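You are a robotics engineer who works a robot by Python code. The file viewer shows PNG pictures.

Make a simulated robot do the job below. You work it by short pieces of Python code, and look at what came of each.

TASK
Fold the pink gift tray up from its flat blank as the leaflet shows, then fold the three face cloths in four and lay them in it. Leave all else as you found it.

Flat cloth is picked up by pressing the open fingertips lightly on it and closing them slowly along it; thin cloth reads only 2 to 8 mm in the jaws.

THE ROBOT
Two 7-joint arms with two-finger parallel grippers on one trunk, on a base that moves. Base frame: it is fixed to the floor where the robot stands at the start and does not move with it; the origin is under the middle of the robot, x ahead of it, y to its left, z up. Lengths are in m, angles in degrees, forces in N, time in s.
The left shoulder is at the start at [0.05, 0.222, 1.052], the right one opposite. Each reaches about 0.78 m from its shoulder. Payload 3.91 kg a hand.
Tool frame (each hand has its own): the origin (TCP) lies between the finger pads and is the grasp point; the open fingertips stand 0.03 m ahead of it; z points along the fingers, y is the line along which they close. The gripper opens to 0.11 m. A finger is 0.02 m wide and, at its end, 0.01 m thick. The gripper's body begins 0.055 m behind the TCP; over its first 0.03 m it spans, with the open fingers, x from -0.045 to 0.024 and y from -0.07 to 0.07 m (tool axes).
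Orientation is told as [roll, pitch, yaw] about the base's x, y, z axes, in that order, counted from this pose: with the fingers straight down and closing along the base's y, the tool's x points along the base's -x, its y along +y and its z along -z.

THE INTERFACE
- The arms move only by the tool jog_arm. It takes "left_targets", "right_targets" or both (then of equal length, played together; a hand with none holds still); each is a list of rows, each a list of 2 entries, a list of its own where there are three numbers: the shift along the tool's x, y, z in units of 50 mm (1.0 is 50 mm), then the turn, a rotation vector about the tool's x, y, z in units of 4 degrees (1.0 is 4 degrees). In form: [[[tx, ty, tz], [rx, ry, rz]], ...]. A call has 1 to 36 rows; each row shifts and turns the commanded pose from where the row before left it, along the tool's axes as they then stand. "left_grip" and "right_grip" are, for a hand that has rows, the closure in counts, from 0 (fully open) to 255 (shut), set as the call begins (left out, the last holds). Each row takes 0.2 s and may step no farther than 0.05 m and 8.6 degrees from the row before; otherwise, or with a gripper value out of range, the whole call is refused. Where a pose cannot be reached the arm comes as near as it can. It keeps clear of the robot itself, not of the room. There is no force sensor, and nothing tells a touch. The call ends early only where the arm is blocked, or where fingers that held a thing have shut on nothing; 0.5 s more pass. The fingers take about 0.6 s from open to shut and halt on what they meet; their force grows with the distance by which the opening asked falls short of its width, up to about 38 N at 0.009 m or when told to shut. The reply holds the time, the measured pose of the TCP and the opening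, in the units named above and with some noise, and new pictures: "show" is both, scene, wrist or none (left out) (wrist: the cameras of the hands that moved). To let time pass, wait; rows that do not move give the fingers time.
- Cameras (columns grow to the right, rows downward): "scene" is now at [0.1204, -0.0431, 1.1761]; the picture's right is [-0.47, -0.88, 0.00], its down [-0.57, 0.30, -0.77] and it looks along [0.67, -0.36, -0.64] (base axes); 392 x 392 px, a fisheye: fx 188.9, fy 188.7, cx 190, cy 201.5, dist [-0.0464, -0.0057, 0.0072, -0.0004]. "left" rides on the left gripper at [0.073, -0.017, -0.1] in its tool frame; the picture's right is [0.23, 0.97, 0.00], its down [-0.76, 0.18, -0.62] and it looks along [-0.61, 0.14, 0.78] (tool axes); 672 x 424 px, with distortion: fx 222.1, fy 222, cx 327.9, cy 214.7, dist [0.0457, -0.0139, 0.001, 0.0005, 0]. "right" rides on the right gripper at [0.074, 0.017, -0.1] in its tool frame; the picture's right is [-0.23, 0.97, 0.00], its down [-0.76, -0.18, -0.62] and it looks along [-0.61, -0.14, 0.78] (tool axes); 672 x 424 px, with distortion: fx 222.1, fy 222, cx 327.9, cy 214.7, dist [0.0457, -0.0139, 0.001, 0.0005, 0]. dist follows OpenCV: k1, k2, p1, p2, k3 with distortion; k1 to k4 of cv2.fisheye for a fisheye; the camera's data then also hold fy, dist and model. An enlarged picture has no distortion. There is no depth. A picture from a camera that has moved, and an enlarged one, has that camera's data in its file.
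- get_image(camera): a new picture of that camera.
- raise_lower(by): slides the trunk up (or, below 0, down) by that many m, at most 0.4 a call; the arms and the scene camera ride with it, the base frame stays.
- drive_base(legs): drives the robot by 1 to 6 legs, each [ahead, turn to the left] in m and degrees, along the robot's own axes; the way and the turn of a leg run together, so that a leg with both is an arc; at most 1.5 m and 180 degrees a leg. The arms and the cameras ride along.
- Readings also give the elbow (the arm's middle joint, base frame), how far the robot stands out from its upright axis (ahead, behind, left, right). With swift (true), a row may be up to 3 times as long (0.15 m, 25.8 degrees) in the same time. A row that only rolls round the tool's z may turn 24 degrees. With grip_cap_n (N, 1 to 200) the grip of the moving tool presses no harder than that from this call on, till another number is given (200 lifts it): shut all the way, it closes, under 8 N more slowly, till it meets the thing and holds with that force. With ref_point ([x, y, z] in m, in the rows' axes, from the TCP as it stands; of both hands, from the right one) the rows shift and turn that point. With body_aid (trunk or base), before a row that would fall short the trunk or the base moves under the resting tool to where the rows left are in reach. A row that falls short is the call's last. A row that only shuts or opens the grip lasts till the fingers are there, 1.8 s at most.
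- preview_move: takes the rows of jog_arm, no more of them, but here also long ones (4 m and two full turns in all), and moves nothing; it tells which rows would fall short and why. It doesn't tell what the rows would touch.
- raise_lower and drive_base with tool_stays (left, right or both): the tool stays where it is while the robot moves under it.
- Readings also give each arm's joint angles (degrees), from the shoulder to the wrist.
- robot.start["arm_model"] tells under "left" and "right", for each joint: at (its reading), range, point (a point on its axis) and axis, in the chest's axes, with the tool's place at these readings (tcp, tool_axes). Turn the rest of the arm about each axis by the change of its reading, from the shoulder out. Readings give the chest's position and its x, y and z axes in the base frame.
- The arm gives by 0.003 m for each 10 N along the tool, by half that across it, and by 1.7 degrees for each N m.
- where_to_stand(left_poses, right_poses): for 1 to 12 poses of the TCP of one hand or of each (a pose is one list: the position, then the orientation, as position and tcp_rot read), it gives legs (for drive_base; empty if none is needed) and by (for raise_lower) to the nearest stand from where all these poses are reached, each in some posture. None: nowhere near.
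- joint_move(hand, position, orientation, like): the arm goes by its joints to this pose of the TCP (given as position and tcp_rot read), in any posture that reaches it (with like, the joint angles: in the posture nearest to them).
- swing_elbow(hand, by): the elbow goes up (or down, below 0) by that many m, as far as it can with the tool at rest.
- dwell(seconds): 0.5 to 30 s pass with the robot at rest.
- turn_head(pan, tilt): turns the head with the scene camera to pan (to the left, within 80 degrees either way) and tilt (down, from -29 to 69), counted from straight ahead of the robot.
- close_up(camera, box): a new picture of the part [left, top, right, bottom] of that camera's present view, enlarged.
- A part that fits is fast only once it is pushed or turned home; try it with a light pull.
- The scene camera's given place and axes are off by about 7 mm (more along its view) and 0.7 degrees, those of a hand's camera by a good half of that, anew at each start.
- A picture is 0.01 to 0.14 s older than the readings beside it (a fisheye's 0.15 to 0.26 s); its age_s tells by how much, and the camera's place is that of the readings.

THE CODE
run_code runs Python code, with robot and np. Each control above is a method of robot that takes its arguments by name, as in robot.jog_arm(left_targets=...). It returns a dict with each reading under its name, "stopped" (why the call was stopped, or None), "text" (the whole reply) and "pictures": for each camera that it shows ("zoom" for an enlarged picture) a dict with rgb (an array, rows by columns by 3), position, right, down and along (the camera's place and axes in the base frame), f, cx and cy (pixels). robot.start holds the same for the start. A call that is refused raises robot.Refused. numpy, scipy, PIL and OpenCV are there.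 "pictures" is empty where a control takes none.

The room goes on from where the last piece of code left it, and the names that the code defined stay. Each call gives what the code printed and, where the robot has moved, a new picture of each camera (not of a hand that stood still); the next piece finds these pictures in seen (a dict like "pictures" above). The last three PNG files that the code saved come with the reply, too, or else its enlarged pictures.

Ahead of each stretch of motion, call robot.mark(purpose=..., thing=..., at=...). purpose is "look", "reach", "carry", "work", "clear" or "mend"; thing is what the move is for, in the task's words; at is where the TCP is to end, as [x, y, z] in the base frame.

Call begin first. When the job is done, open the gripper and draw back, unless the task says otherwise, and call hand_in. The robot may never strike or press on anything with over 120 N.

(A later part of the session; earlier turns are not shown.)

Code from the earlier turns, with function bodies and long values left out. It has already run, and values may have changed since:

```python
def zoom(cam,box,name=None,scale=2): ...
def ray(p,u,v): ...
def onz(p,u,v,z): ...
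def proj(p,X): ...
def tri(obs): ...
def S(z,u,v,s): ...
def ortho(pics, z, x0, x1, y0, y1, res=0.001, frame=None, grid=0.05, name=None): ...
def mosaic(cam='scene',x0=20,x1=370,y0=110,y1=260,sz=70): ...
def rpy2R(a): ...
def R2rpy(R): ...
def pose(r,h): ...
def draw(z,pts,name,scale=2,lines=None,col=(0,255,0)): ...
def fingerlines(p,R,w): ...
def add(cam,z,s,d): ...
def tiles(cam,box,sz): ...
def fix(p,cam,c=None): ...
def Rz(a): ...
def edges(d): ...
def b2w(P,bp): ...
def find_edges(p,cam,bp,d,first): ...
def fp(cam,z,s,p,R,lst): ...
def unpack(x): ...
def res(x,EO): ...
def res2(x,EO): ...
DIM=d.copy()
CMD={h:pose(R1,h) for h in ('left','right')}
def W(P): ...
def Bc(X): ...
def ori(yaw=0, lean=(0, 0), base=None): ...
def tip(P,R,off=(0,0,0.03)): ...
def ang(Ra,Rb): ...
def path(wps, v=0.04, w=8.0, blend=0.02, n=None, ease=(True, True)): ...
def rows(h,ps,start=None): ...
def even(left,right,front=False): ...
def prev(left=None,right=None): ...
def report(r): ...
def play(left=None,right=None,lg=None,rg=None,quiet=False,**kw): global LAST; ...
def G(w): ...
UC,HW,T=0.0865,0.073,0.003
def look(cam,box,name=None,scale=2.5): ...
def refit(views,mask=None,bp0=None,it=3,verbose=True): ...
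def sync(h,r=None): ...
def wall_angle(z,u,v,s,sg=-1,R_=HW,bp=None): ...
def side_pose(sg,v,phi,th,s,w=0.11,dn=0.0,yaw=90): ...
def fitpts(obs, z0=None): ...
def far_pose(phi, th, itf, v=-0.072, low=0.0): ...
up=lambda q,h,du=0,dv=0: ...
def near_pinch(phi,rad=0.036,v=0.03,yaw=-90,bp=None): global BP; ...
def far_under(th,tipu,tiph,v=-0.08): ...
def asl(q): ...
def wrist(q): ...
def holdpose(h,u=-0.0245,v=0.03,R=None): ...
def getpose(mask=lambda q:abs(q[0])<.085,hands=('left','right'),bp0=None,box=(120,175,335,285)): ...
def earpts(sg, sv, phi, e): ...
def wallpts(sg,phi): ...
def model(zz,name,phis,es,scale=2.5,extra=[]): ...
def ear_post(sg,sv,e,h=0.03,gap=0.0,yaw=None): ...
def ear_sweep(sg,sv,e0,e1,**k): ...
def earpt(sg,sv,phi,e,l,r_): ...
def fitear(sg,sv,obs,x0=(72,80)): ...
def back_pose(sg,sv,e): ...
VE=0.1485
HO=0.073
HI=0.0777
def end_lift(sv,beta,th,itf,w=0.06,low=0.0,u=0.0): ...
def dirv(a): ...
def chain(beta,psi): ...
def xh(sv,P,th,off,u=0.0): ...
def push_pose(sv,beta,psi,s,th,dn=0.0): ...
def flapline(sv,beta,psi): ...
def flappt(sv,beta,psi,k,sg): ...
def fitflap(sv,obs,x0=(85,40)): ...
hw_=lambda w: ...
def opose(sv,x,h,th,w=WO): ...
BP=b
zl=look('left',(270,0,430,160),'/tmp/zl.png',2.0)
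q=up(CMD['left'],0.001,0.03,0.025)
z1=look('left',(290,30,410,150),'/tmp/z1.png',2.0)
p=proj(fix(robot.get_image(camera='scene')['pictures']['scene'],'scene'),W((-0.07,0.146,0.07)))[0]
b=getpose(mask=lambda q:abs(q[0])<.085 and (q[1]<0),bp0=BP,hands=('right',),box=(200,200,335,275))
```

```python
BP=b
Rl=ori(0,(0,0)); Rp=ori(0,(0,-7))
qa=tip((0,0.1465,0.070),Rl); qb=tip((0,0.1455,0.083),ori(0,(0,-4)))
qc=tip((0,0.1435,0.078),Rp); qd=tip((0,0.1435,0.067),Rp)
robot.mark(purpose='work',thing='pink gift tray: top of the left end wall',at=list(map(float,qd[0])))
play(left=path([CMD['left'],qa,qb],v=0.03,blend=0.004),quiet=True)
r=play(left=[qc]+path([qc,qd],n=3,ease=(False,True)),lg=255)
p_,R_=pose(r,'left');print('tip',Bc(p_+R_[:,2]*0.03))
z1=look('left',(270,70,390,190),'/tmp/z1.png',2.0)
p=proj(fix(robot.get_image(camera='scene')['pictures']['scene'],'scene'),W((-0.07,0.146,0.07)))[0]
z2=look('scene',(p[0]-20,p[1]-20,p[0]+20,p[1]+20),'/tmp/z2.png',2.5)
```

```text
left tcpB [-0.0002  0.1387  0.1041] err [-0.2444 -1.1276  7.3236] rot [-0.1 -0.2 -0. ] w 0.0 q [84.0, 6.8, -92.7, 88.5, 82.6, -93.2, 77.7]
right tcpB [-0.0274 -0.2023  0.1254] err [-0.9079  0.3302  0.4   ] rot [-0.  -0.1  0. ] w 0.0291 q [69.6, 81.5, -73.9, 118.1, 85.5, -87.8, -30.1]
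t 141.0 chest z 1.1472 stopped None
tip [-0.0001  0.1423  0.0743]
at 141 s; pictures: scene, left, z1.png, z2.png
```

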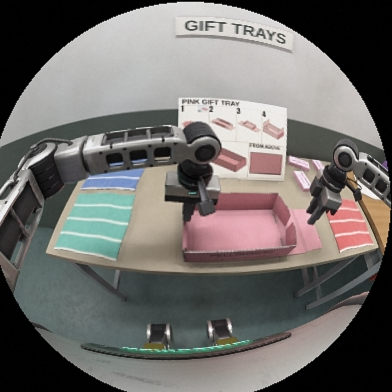

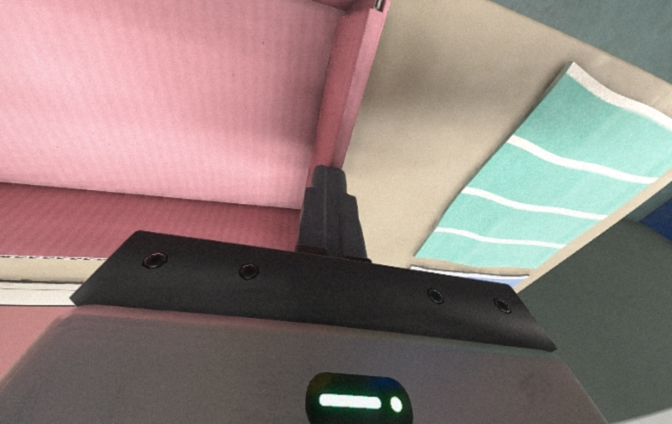

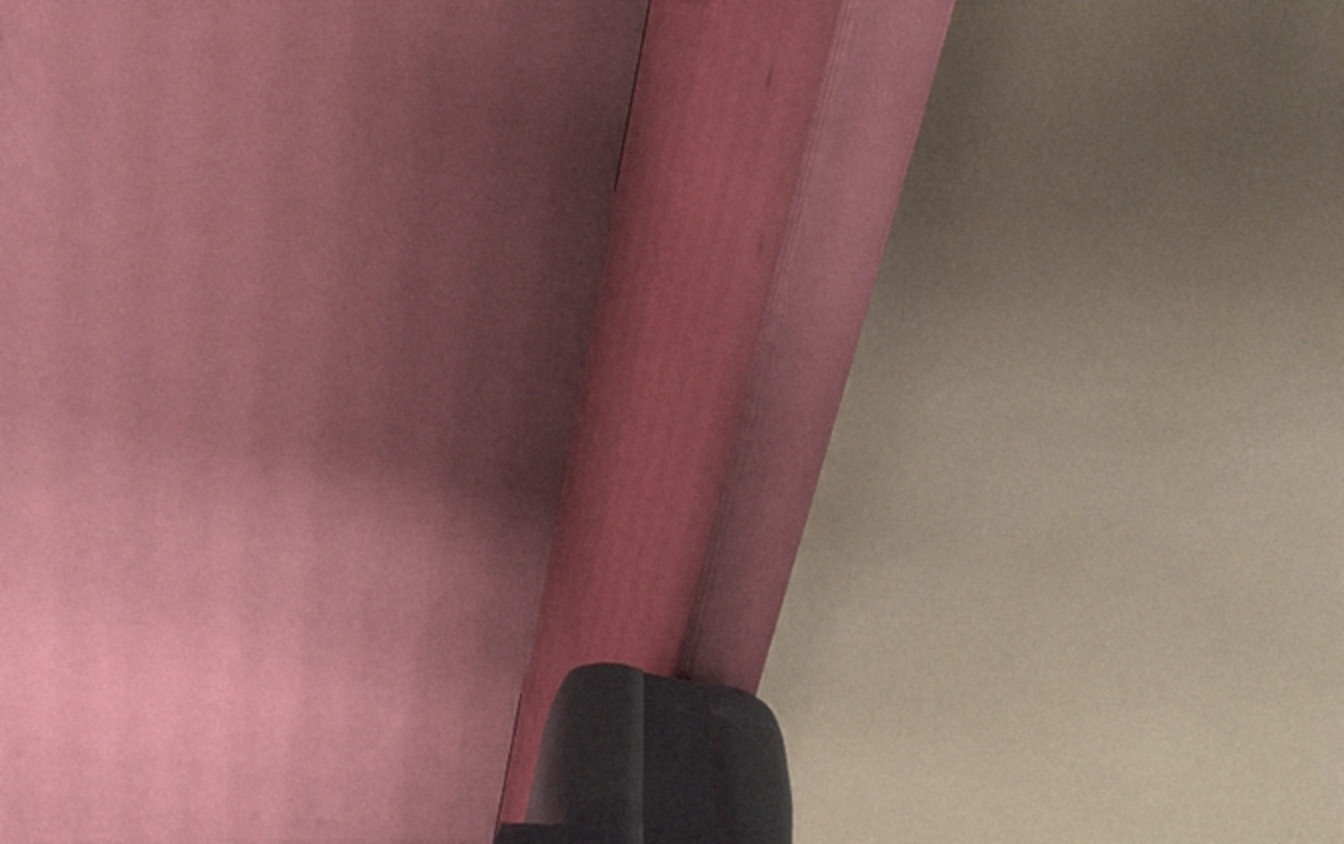

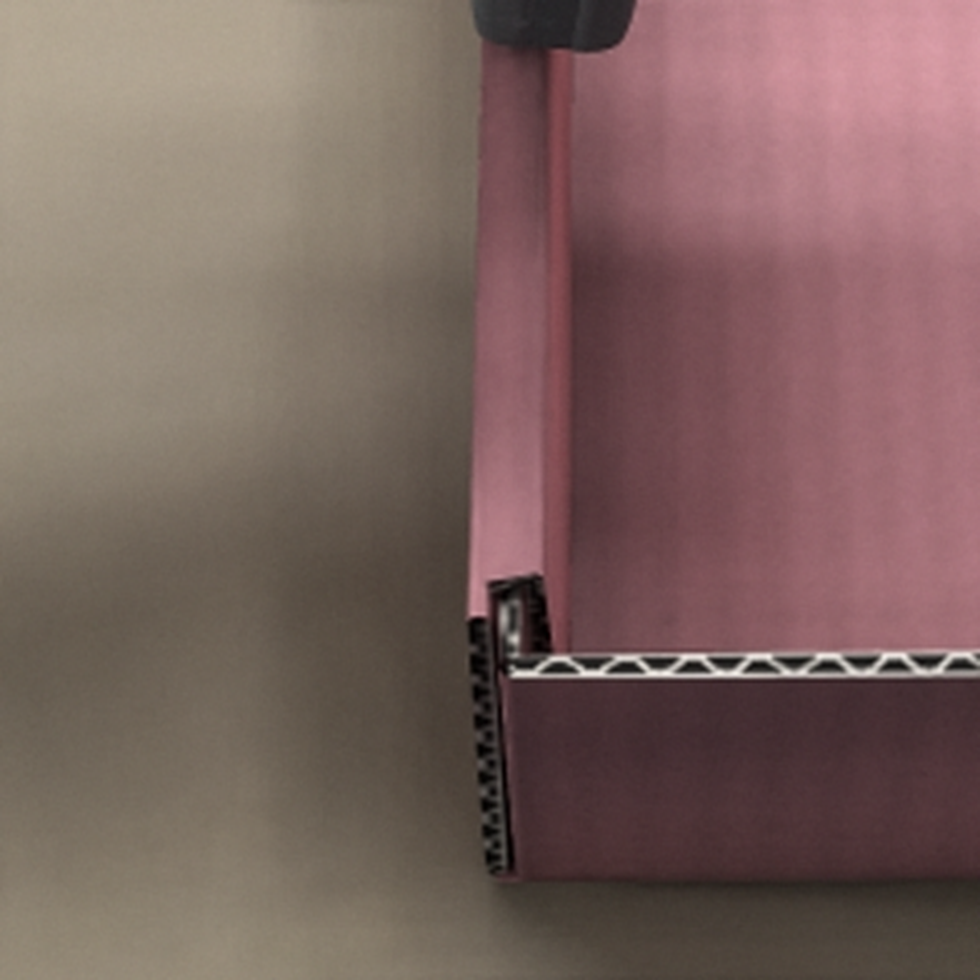

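```python
RH=ori(90)
l1=tip((0,0.141,0.090),ori(8,(0,-5))); l2=tip((0,0.09,0.092),ori(55)); l3=tip((0,0.045,0.052),RH)
e0=end_lift(-1,0,4.5,-0.005,low=.002)
r1=up(CMD['right'],0.0,0.01,-0.04); r1=(r1[0],ori(35)); r2=up(e0,0.05)
L=path([CMD['left'],l1,l2,l3],v=0.035,w=8.2,blend=0.01)
Rr=path([CMD['right'],r1,r2],n=len(L),blend=0.01)
print(len(L),Bc(e0[0]))
rr=prev(L,Rr)
if 'every row' in rr['text']:
    robot.mark(purpose='reach',thing='pink gift tray: floor (left hand) and right end flap (right hand)',at=list(map(float,e0[0])))
    r=play(L,Rr,rg=G(0.06))
    pl=fix(robot.get_image(camera='left')['pictures']['left'],'left')
    for i,sg in enumerate((-1,1)):
        p=proj(pl,W((sg*0.05,0.14,0.005)))[0];print(p)
        globals()['zt%d'%i]=look('left',(p[0]-55,p[1]-35,p[0]+55,p[1]+35),'/tmp/zt%d.png'%i,2.0)
```

```text
13 [-0.     -0.2766  0.0279]
every row is in reach
left tcpB [-0.0004  0.0443  0.0822] err [-0.3958 -0.7262  0.2   ] rot [0.2 0.1 0.2] w 0.0 q [78.0, -7.1, -89.3, 74.0, 78.0, -89.1, 167.1]
right tcpB [-0.0005 -0.2768  0.0774] err [-0.5098 -0.1524 -0.4613] rot [ 0.2 -0.  -0. ] w 0.06 q [62.2, 83.6, -74.1, 100.9, 89.3, -77.4, 20.8]
t 144.1 chest z 1.1459 stopped None
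[350.8817 240.3208]
[260.336 226.361]
at 144 s; pictures: scene, right, left, zt0.png, zt1.png
```

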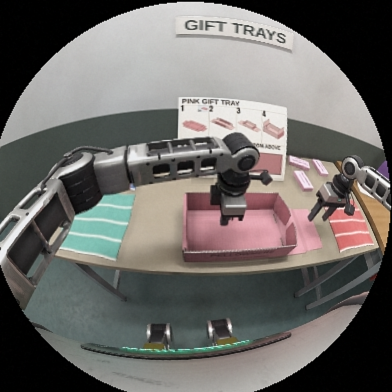

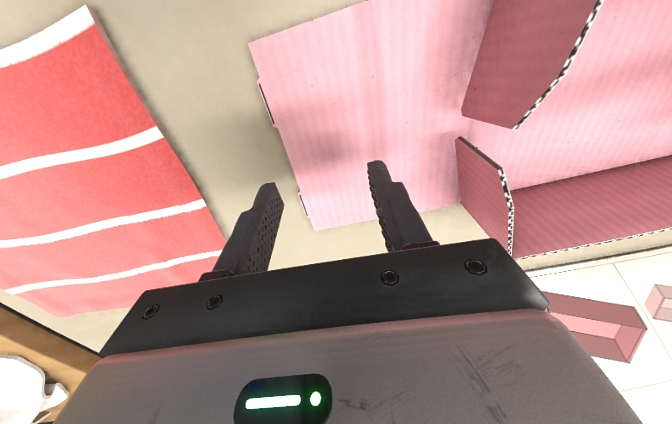

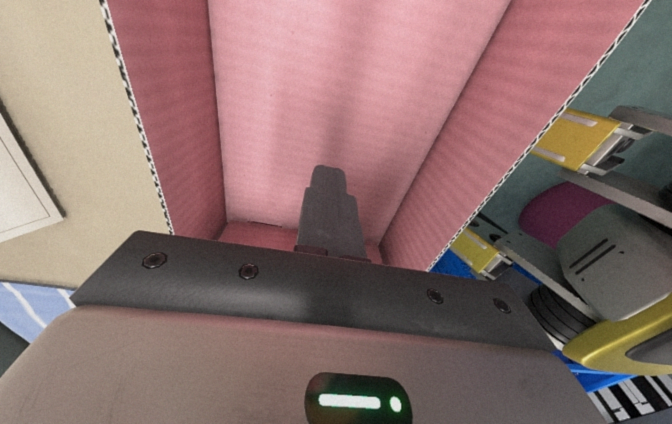

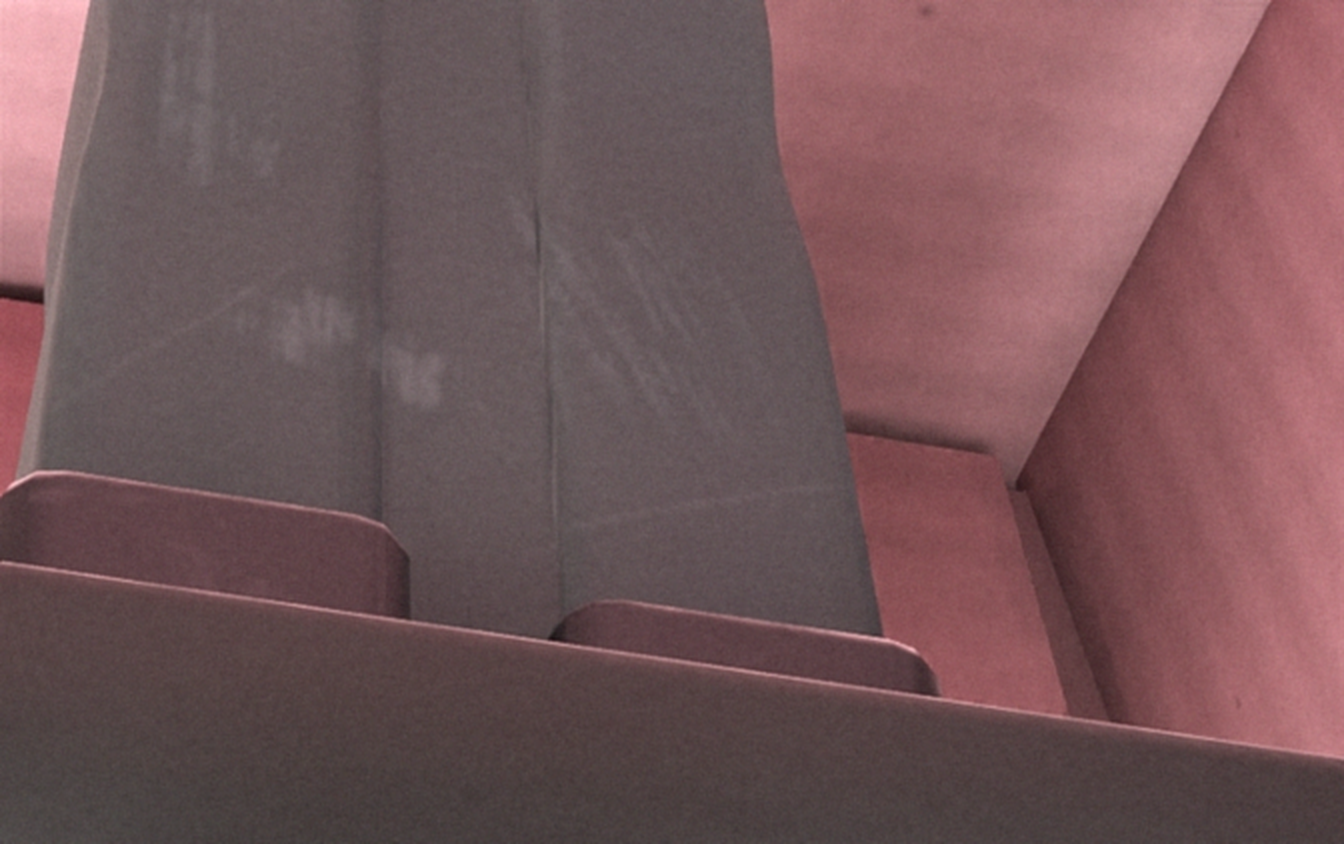

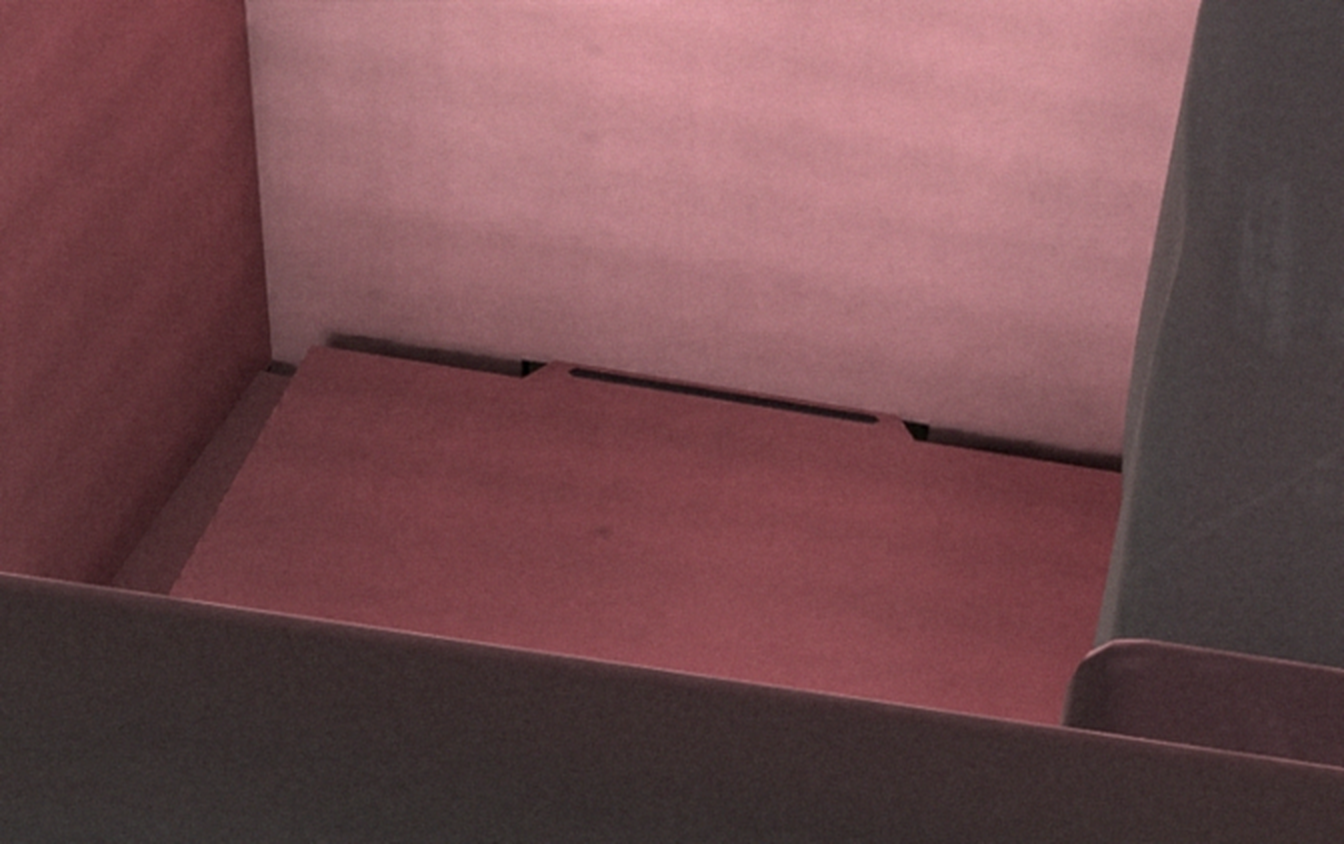

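```python
print(DIM); print(HO,HI,HW,UC,VE)
b=getpose(mask=lambda q:abs(q[0])<.085 and (q[1]<0),bp0=BP,hands=('right',),box=(200,200,335,275))
BP=b
T=[fix(p,'right') for p in tiles('right',[230,0,500,250],(110,70))]
ortho(T,BP[2],-0.10,0.0,-0.31,-0.2,res=0.0001,frame=(BP[:2],BP[3]),grid=0.01,name='/tmp/o1.png')
# gap at the left far tab
def onv(z,u,v,s,vv):
    _,a,b_=S(z,u,v,s); d=ray(z,a,b_)@Rz(BP[3]);o=Bc(z['position']);return o+d*(vv-o[1])/d[1]
A=Bc(onz(*S(zt1,523,360,2),BP[2]));B_=Bc(onz(*S(zt1,929,425,2),BP[2]));print('slot corners',A,B_)
for nm,(u,v) in {'tab base L':(524,378),'tab base R':(916,440),'tab floor L':(553,363),'tab floor R':(899,418),'bead L':(570,372),'bead R':(878,420),'corner':(312,347),'edge R':(1120,472)}.items():
    print(nm,onv(zt1,u,v,2,(A[1]+B_[1])/2+0.0001))
p=proj(pl,W((0.046,0.14,0.002)))[0]
zz=look('left',(p[0]-30,p[1]-19,p[0]+30,p[1]+19),'/tmp/zz.png',2.0)
```

```text
[0.1595 0.2274 0.2992 0.0838 0.0808 0.1394 0.1439 0.028  0.0636]
0.073 0.0777 0.073 0.0865 0.1485
fit [  0.5744  -0.3007   0.8032 -10.2732] 131 0.18887458350108632 mm
moved [ 0.     -0.0001  0.    ] 0.0
slot corners [0.0639 0.1396 0.    ] [0.0281 0.1397 0.    ]
tab base L [0.0633 0.1398 0.0021]
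tab base R [0.029  0.1398 0.0022]
tab floor L [ 0.0614  0.1398 -0.0004]
tab floor R [ 0.0309  0.1398 -0.0003]
bead L [0.0597 0.1398 0.0004]
bead R [0.0327 0.1398 0.0004]
corner [0.0811 0.1398 0.0024]
edge R [0.0106 0.1398 0.0022]
at 144 s; pictures: o1.png, zz.png
```

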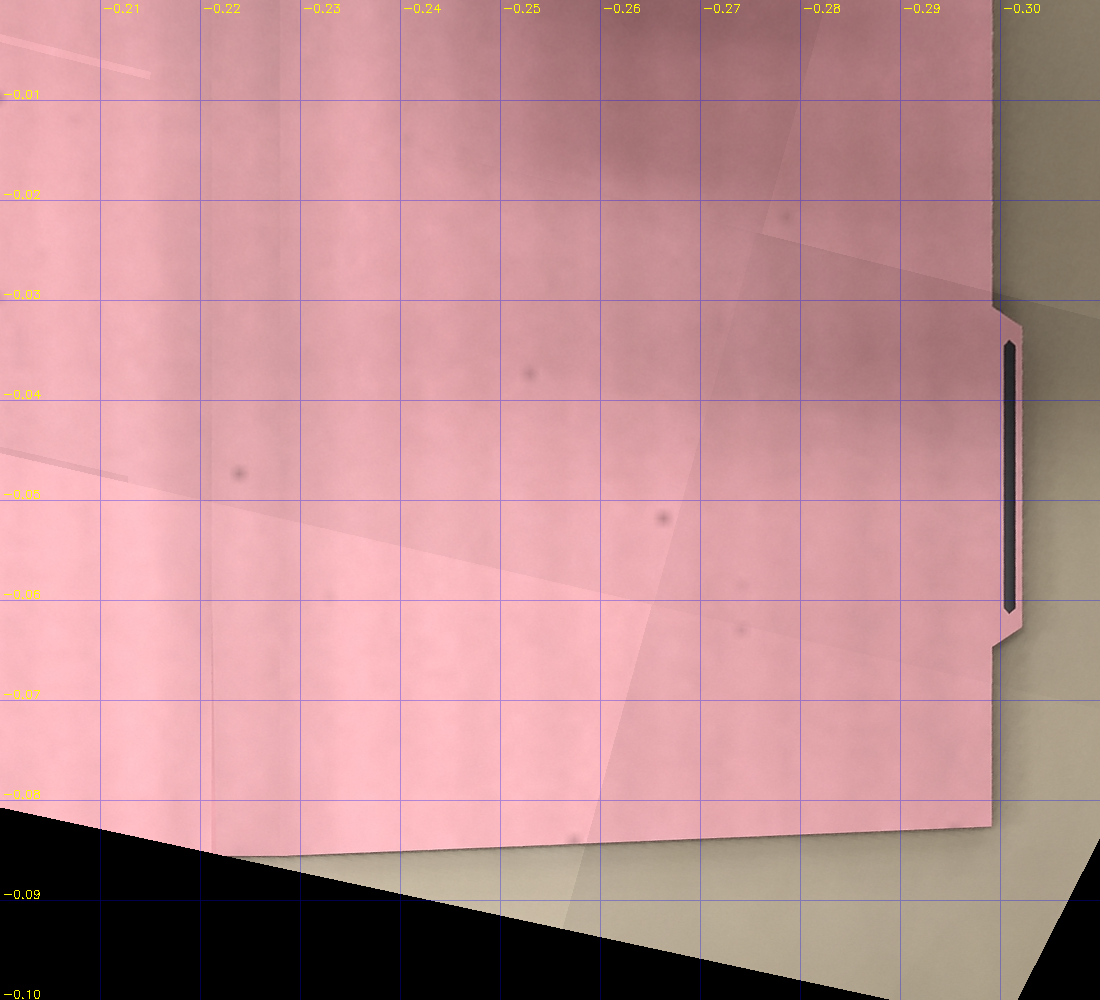

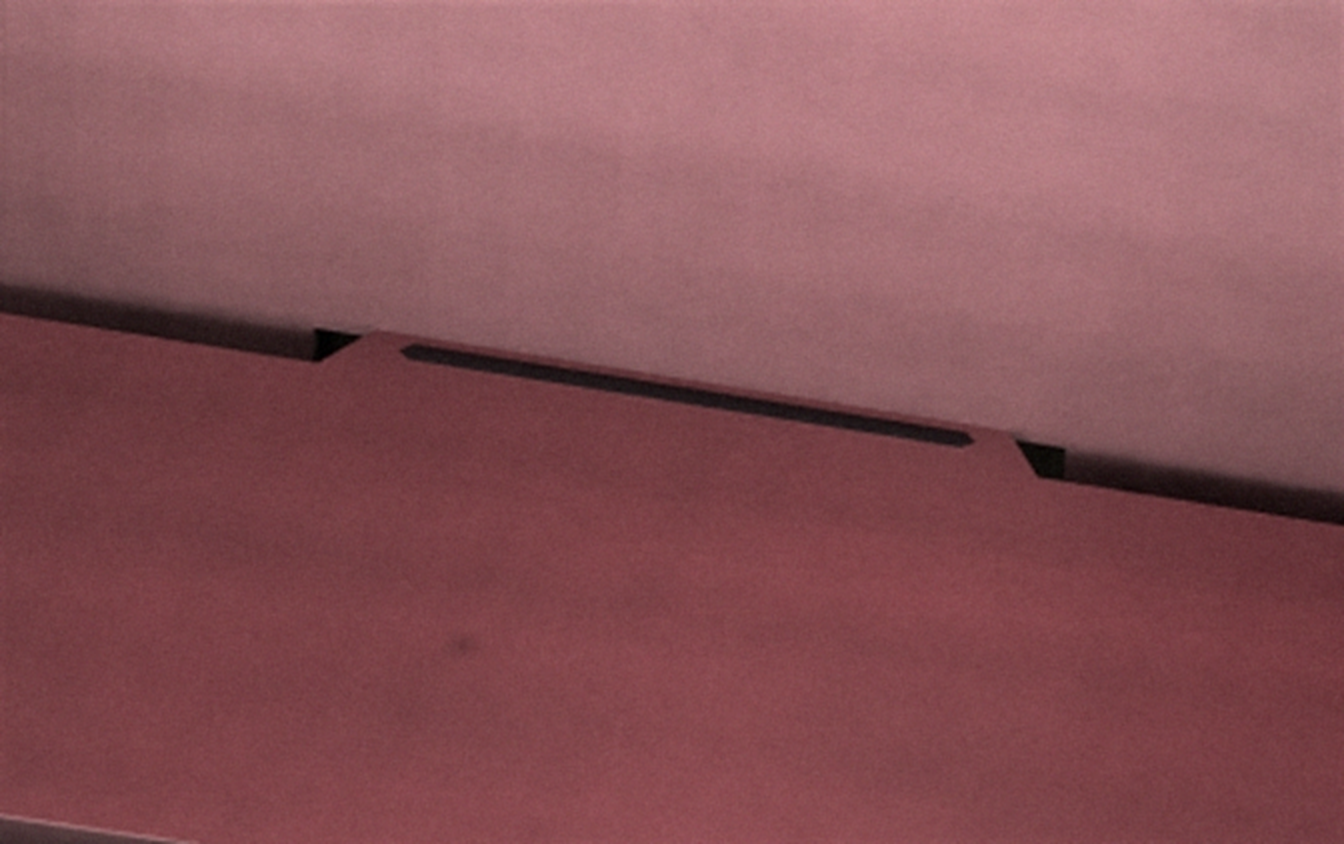

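```python
ze=look('right',(430,80,560,200),'/tmp/ze.png',2.0)
zs=look('scene',(235,180,325,270),'/tmp/zs0.png',2.5)
model(zs,'/tmp/zs.png',{-1:85,1:85},{(-1,-1):79,(1,-1):79,(-1,1):90,(1,1):90},2.5)
model(ze,'/tmp/ze2.png',{-1:85,1:85},{(-1,-1):79,(1,-1):79,(-1,1):90,(1,1):90},2.0)
```

```text
at 144 s; pictures: zs0.png, zs.png, ze2.png
```

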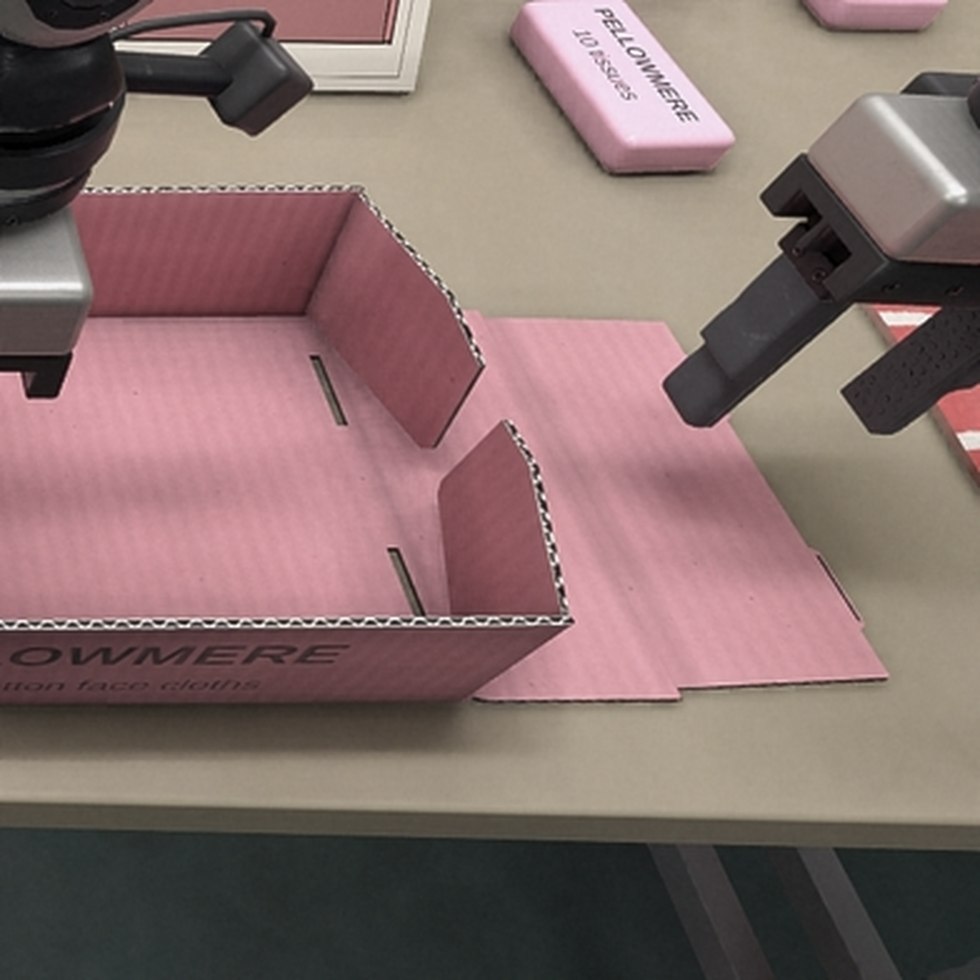

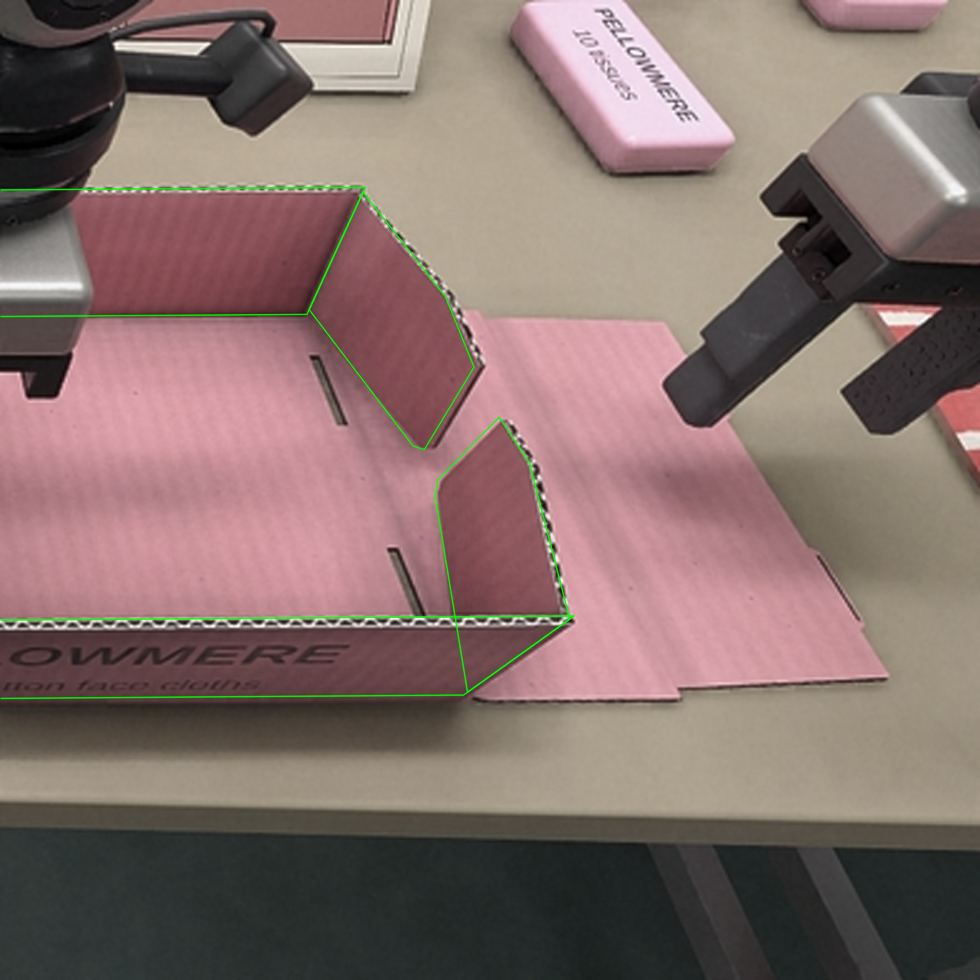

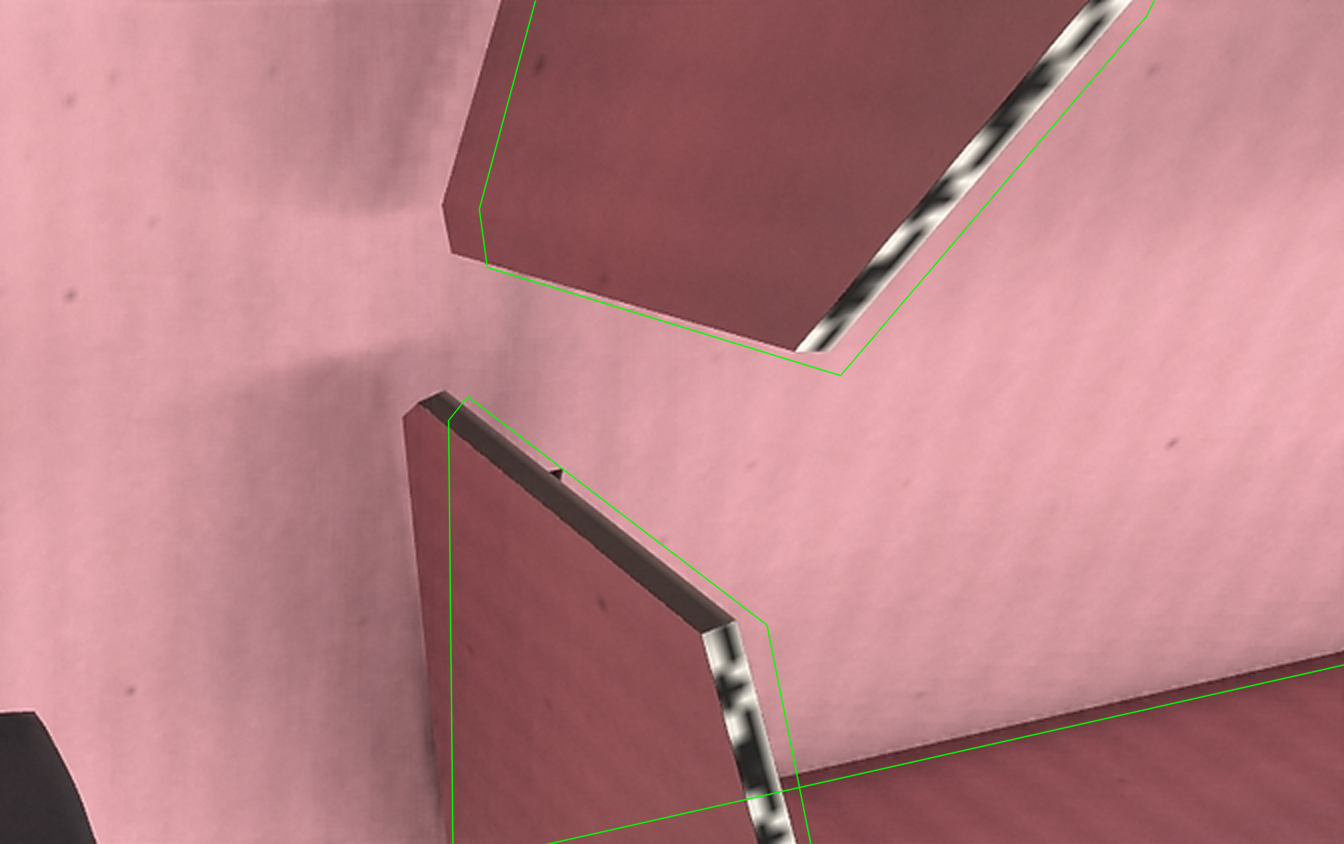

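```python
sv=-1
hold=tip((0,0.045,-0.008),RH)
e0=end_lift(sv,0,4.5,-0.005,low=.002)
L=path([CMD['left'],hold],n=5); Rr=path([CMD['right'],e0],n=5)
robot.mark(purpose='reach',thing='pink gift tray: floor (left hand) and right end flap (right hand)',at=list(map(float,e0[0])))
r=play(L,Rr,lg=G(0.055))
arc=[end_lift(sv,0,4.5,0.0005,low=.002),end_lift(sv,0,4.5,0.0045,low=.002)]
for be in (1.5,4,7,10.5,14,17.5,21,23.5,25):
    arc.append(end_lift(sv,be,4.5-0.7*be,0.0042,low=.002))
rr=prev(right=arc)
if 'every row' in rr['text']:
    robot.mark(purpose='work',thing='pink gift tray: right end wall',at=list(map(float,arc[-1][0])))
    r=play(right=arc)
    zs=look('scene',(235,180,325,270),'/tmp/zs0.png',2.5)
    zr=look('right',(200,60,440,260),'/tmp/zr.png',2.0)
```

```text
left tcpB [-0.0007  0.0445  0.0296] err [-0.6606 -0.4618  7.6   ] rot [0.1 0.1 0.2] w 0.0543 q [72.4, -8.0, -92.5, 69.9, 73.6, -84.3, 164.9]
right tcpB [-0.0012 -0.2765  0.0297] err [-1.2134  0.139   1.8387] rot [-0.1 -0.1  0.1] w 0.06 q [57.2, 80.9, -76.7, 97.6, 86.6, -70.1, 20.2]
t 145.5 chest z 1.1464 stopped None
every row is in reach
left tcpB [-0.0006  0.0446  0.0296] err [-0.5622 -0.444   7.6   ] rot [0.2 0.1 0.2] w 0.0543 q [72.4, -8.0, -92.4, 69.9, 73.7, -84.4, 165.0]
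right tcpB [-0.0006 -0.2459  0.0796] err [-0.5615  0.7042 -0.6866] rot [-0.  -0.2 -0.1] w 0.06 q [63.4, 75.8, -74.8, 110.1, 70.1, -90.3, 39.3]
t 148.9 chest z 1.146 stopped None
at 149 s; pictures: scene, right, left, zs0.png, zr.png
```

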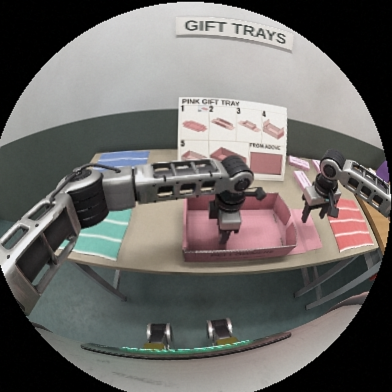

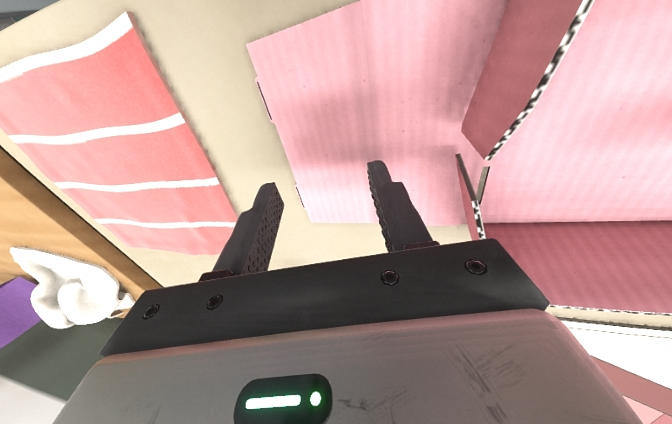

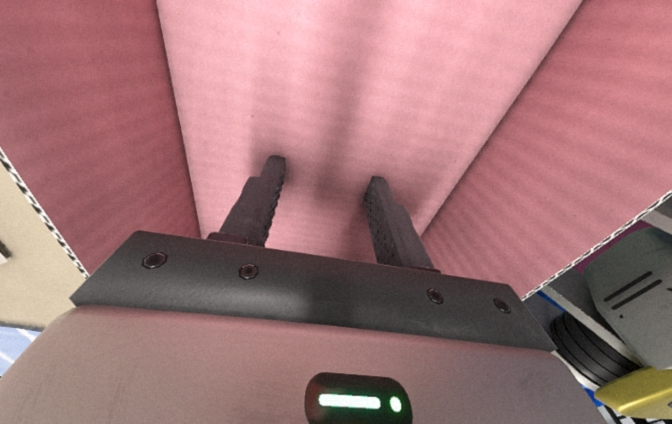

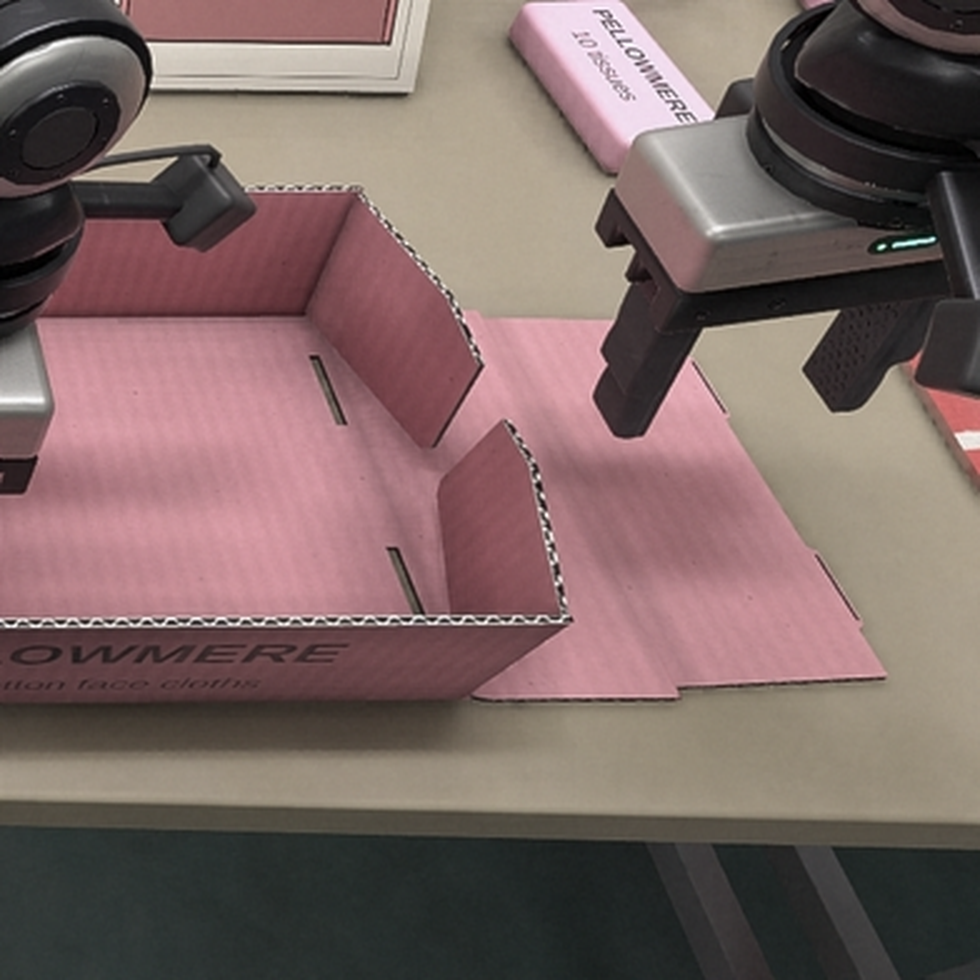

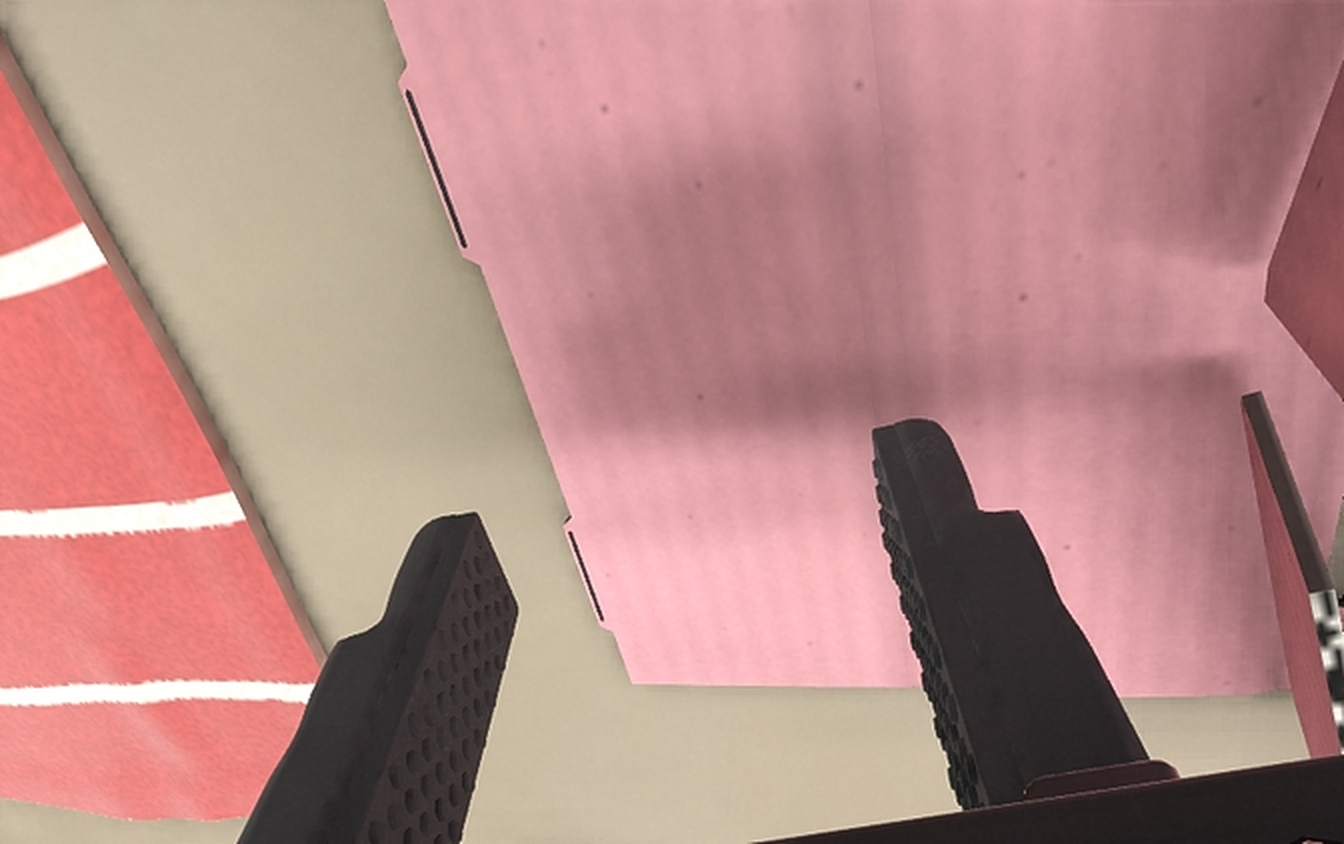

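```python
BP=getpose(mask=lambda q:abs(q[0])<.085 and (q[1]<0),bp0=BP,hands=('right',),box=(230,200,335,275))
e0=end_lift(sv,0,4.5,-0.005,low=.002)
Rr=path([CMD['right'],up(e0,0.025,0,-0.002),up(e0,0.007)],v=0.025,blend=0.01,ease=(True,False))+[up(e0,0.002)]
Rr+=[end_lift(sv,0,4.5,i,low=0.0023) for i in (-0.003,0.001,0.0035,0.005,0.005)]
Rr+=[end_lift(sv,b,t,0.0046,low=0.002) for b,t in ((0.6,5),(1.5,5.6),(2.8,6.3),(4.5,7),(7,8),(10,9),(13,10))]
L=[CMD['left']]*2+[up(CMD['left'],-0.002)]*(len(Rr)-2)
rr=prev(L,Rr)
if 'every row' in rr['text']:
    robot.mark(purpose='mend',thing='pink gift tray: lift the right end flap by its edge again',at=list(map(float,Rr[-1][0])))
    r=play(L,Rr)
    zs=look('scene',(235,180,325,270),'/tmp/zs0.png',2.5)
    zr=look('right',(200,60,440,260),'/tmp/zr.png',2.0)
```

```text
fit [  0.5745  -0.3006   0.8032 -10.3192] 127 0.17236765038590451 mm
moved [0.0001 0.0001 0.    ] -0.05
every row is in reach
left tcpB [-0.0006  0.0443  0.0295] err [-0.5439 -0.5428  9.5   ] rot [0.2 0.1 0.2] w 0.0543 q [72.4, -8.0, -92.4, 69.9, 73.6, -84.5, 164.9]
right tcpB [-0.0005 -0.2699  0.0628] err [-0.4536 -2.6924 -0.4985] rot [-0.6  0.  -0.1] w 0.0609 q [57.3, 83.0, -71.7, 98.5, 93.3, -73.6, 17.6]
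t 152.8 chest z 1.146 stopped None
at 153 s; pictures: scene, right, zs0.png, zr.png
```

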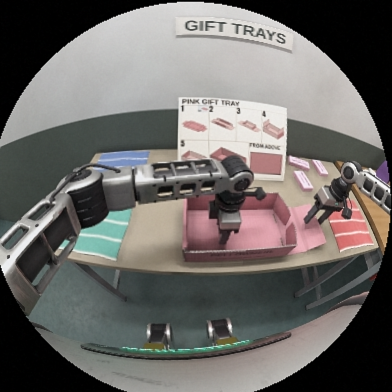

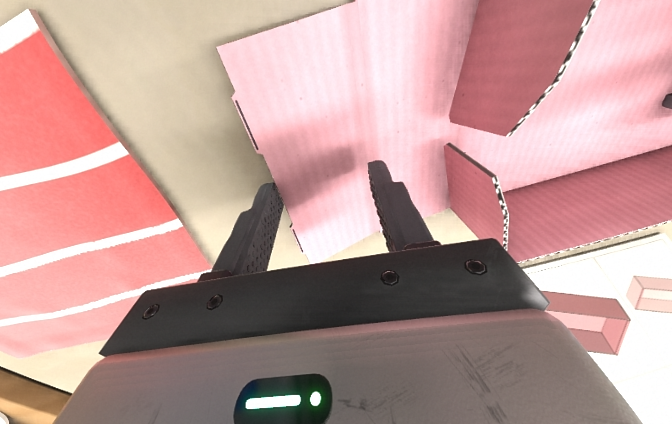

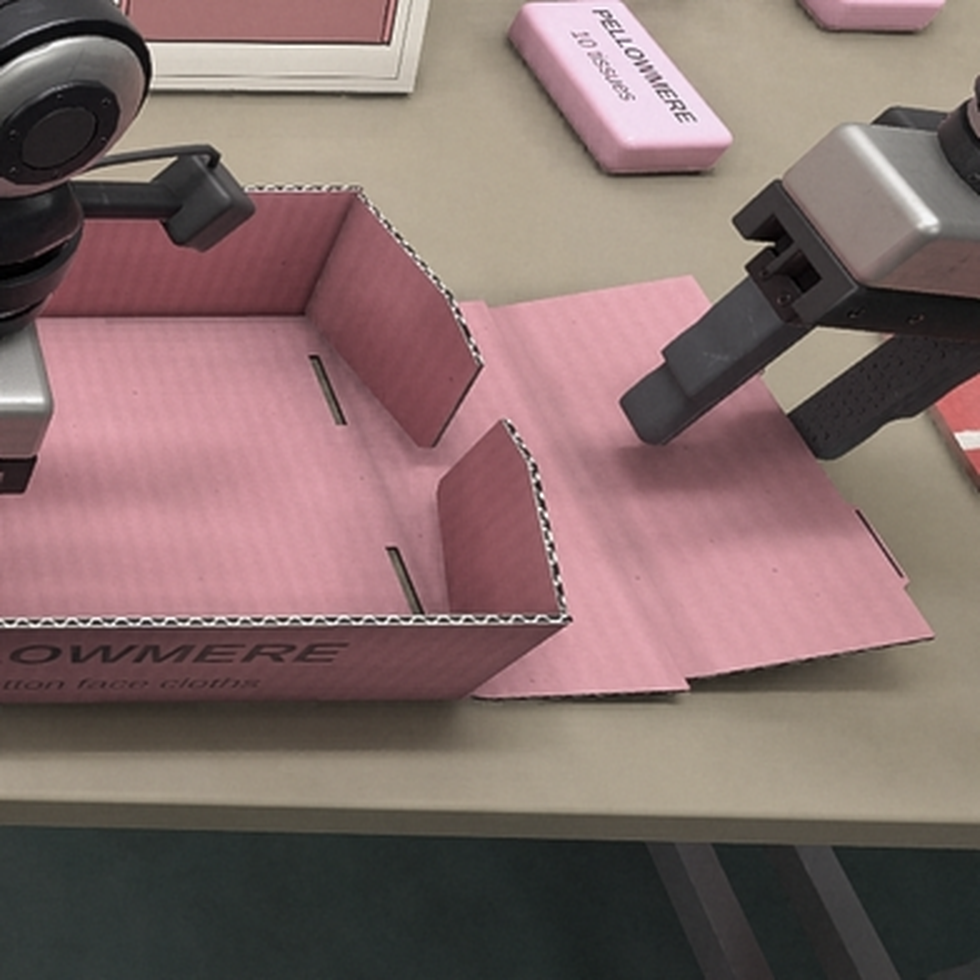

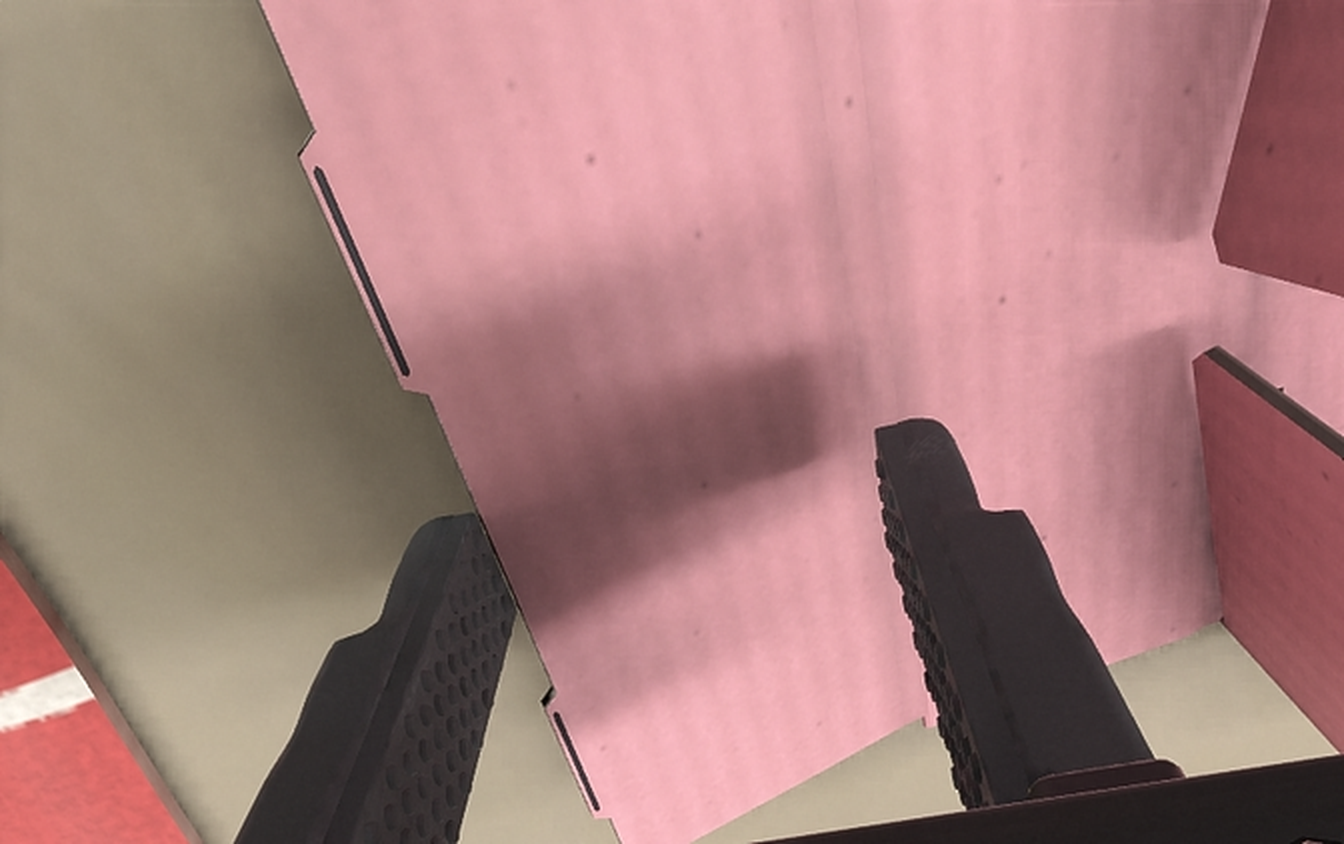

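```python
zr=look('right',(250,165,310,225),'/tmp/zr.png',2.0)
zs1=look('scene',(295,205,325,235),'/tmp/zs1.png',2.5)
fitflap(-1,[(zs,2.5,933,637,3,-1),(zs,2.5,692,276,3,1),(zs,2.5,689,690,1,-1),(zs,2.5,485,301,1,1)],x0=(5,14))
```

```text
beta,psi [ 6.3 11.9] res px [ 1. -0. -1.  0. -2. -4. -2.  0.]
at 153 s; pictures: zr.png, zs1.png
```

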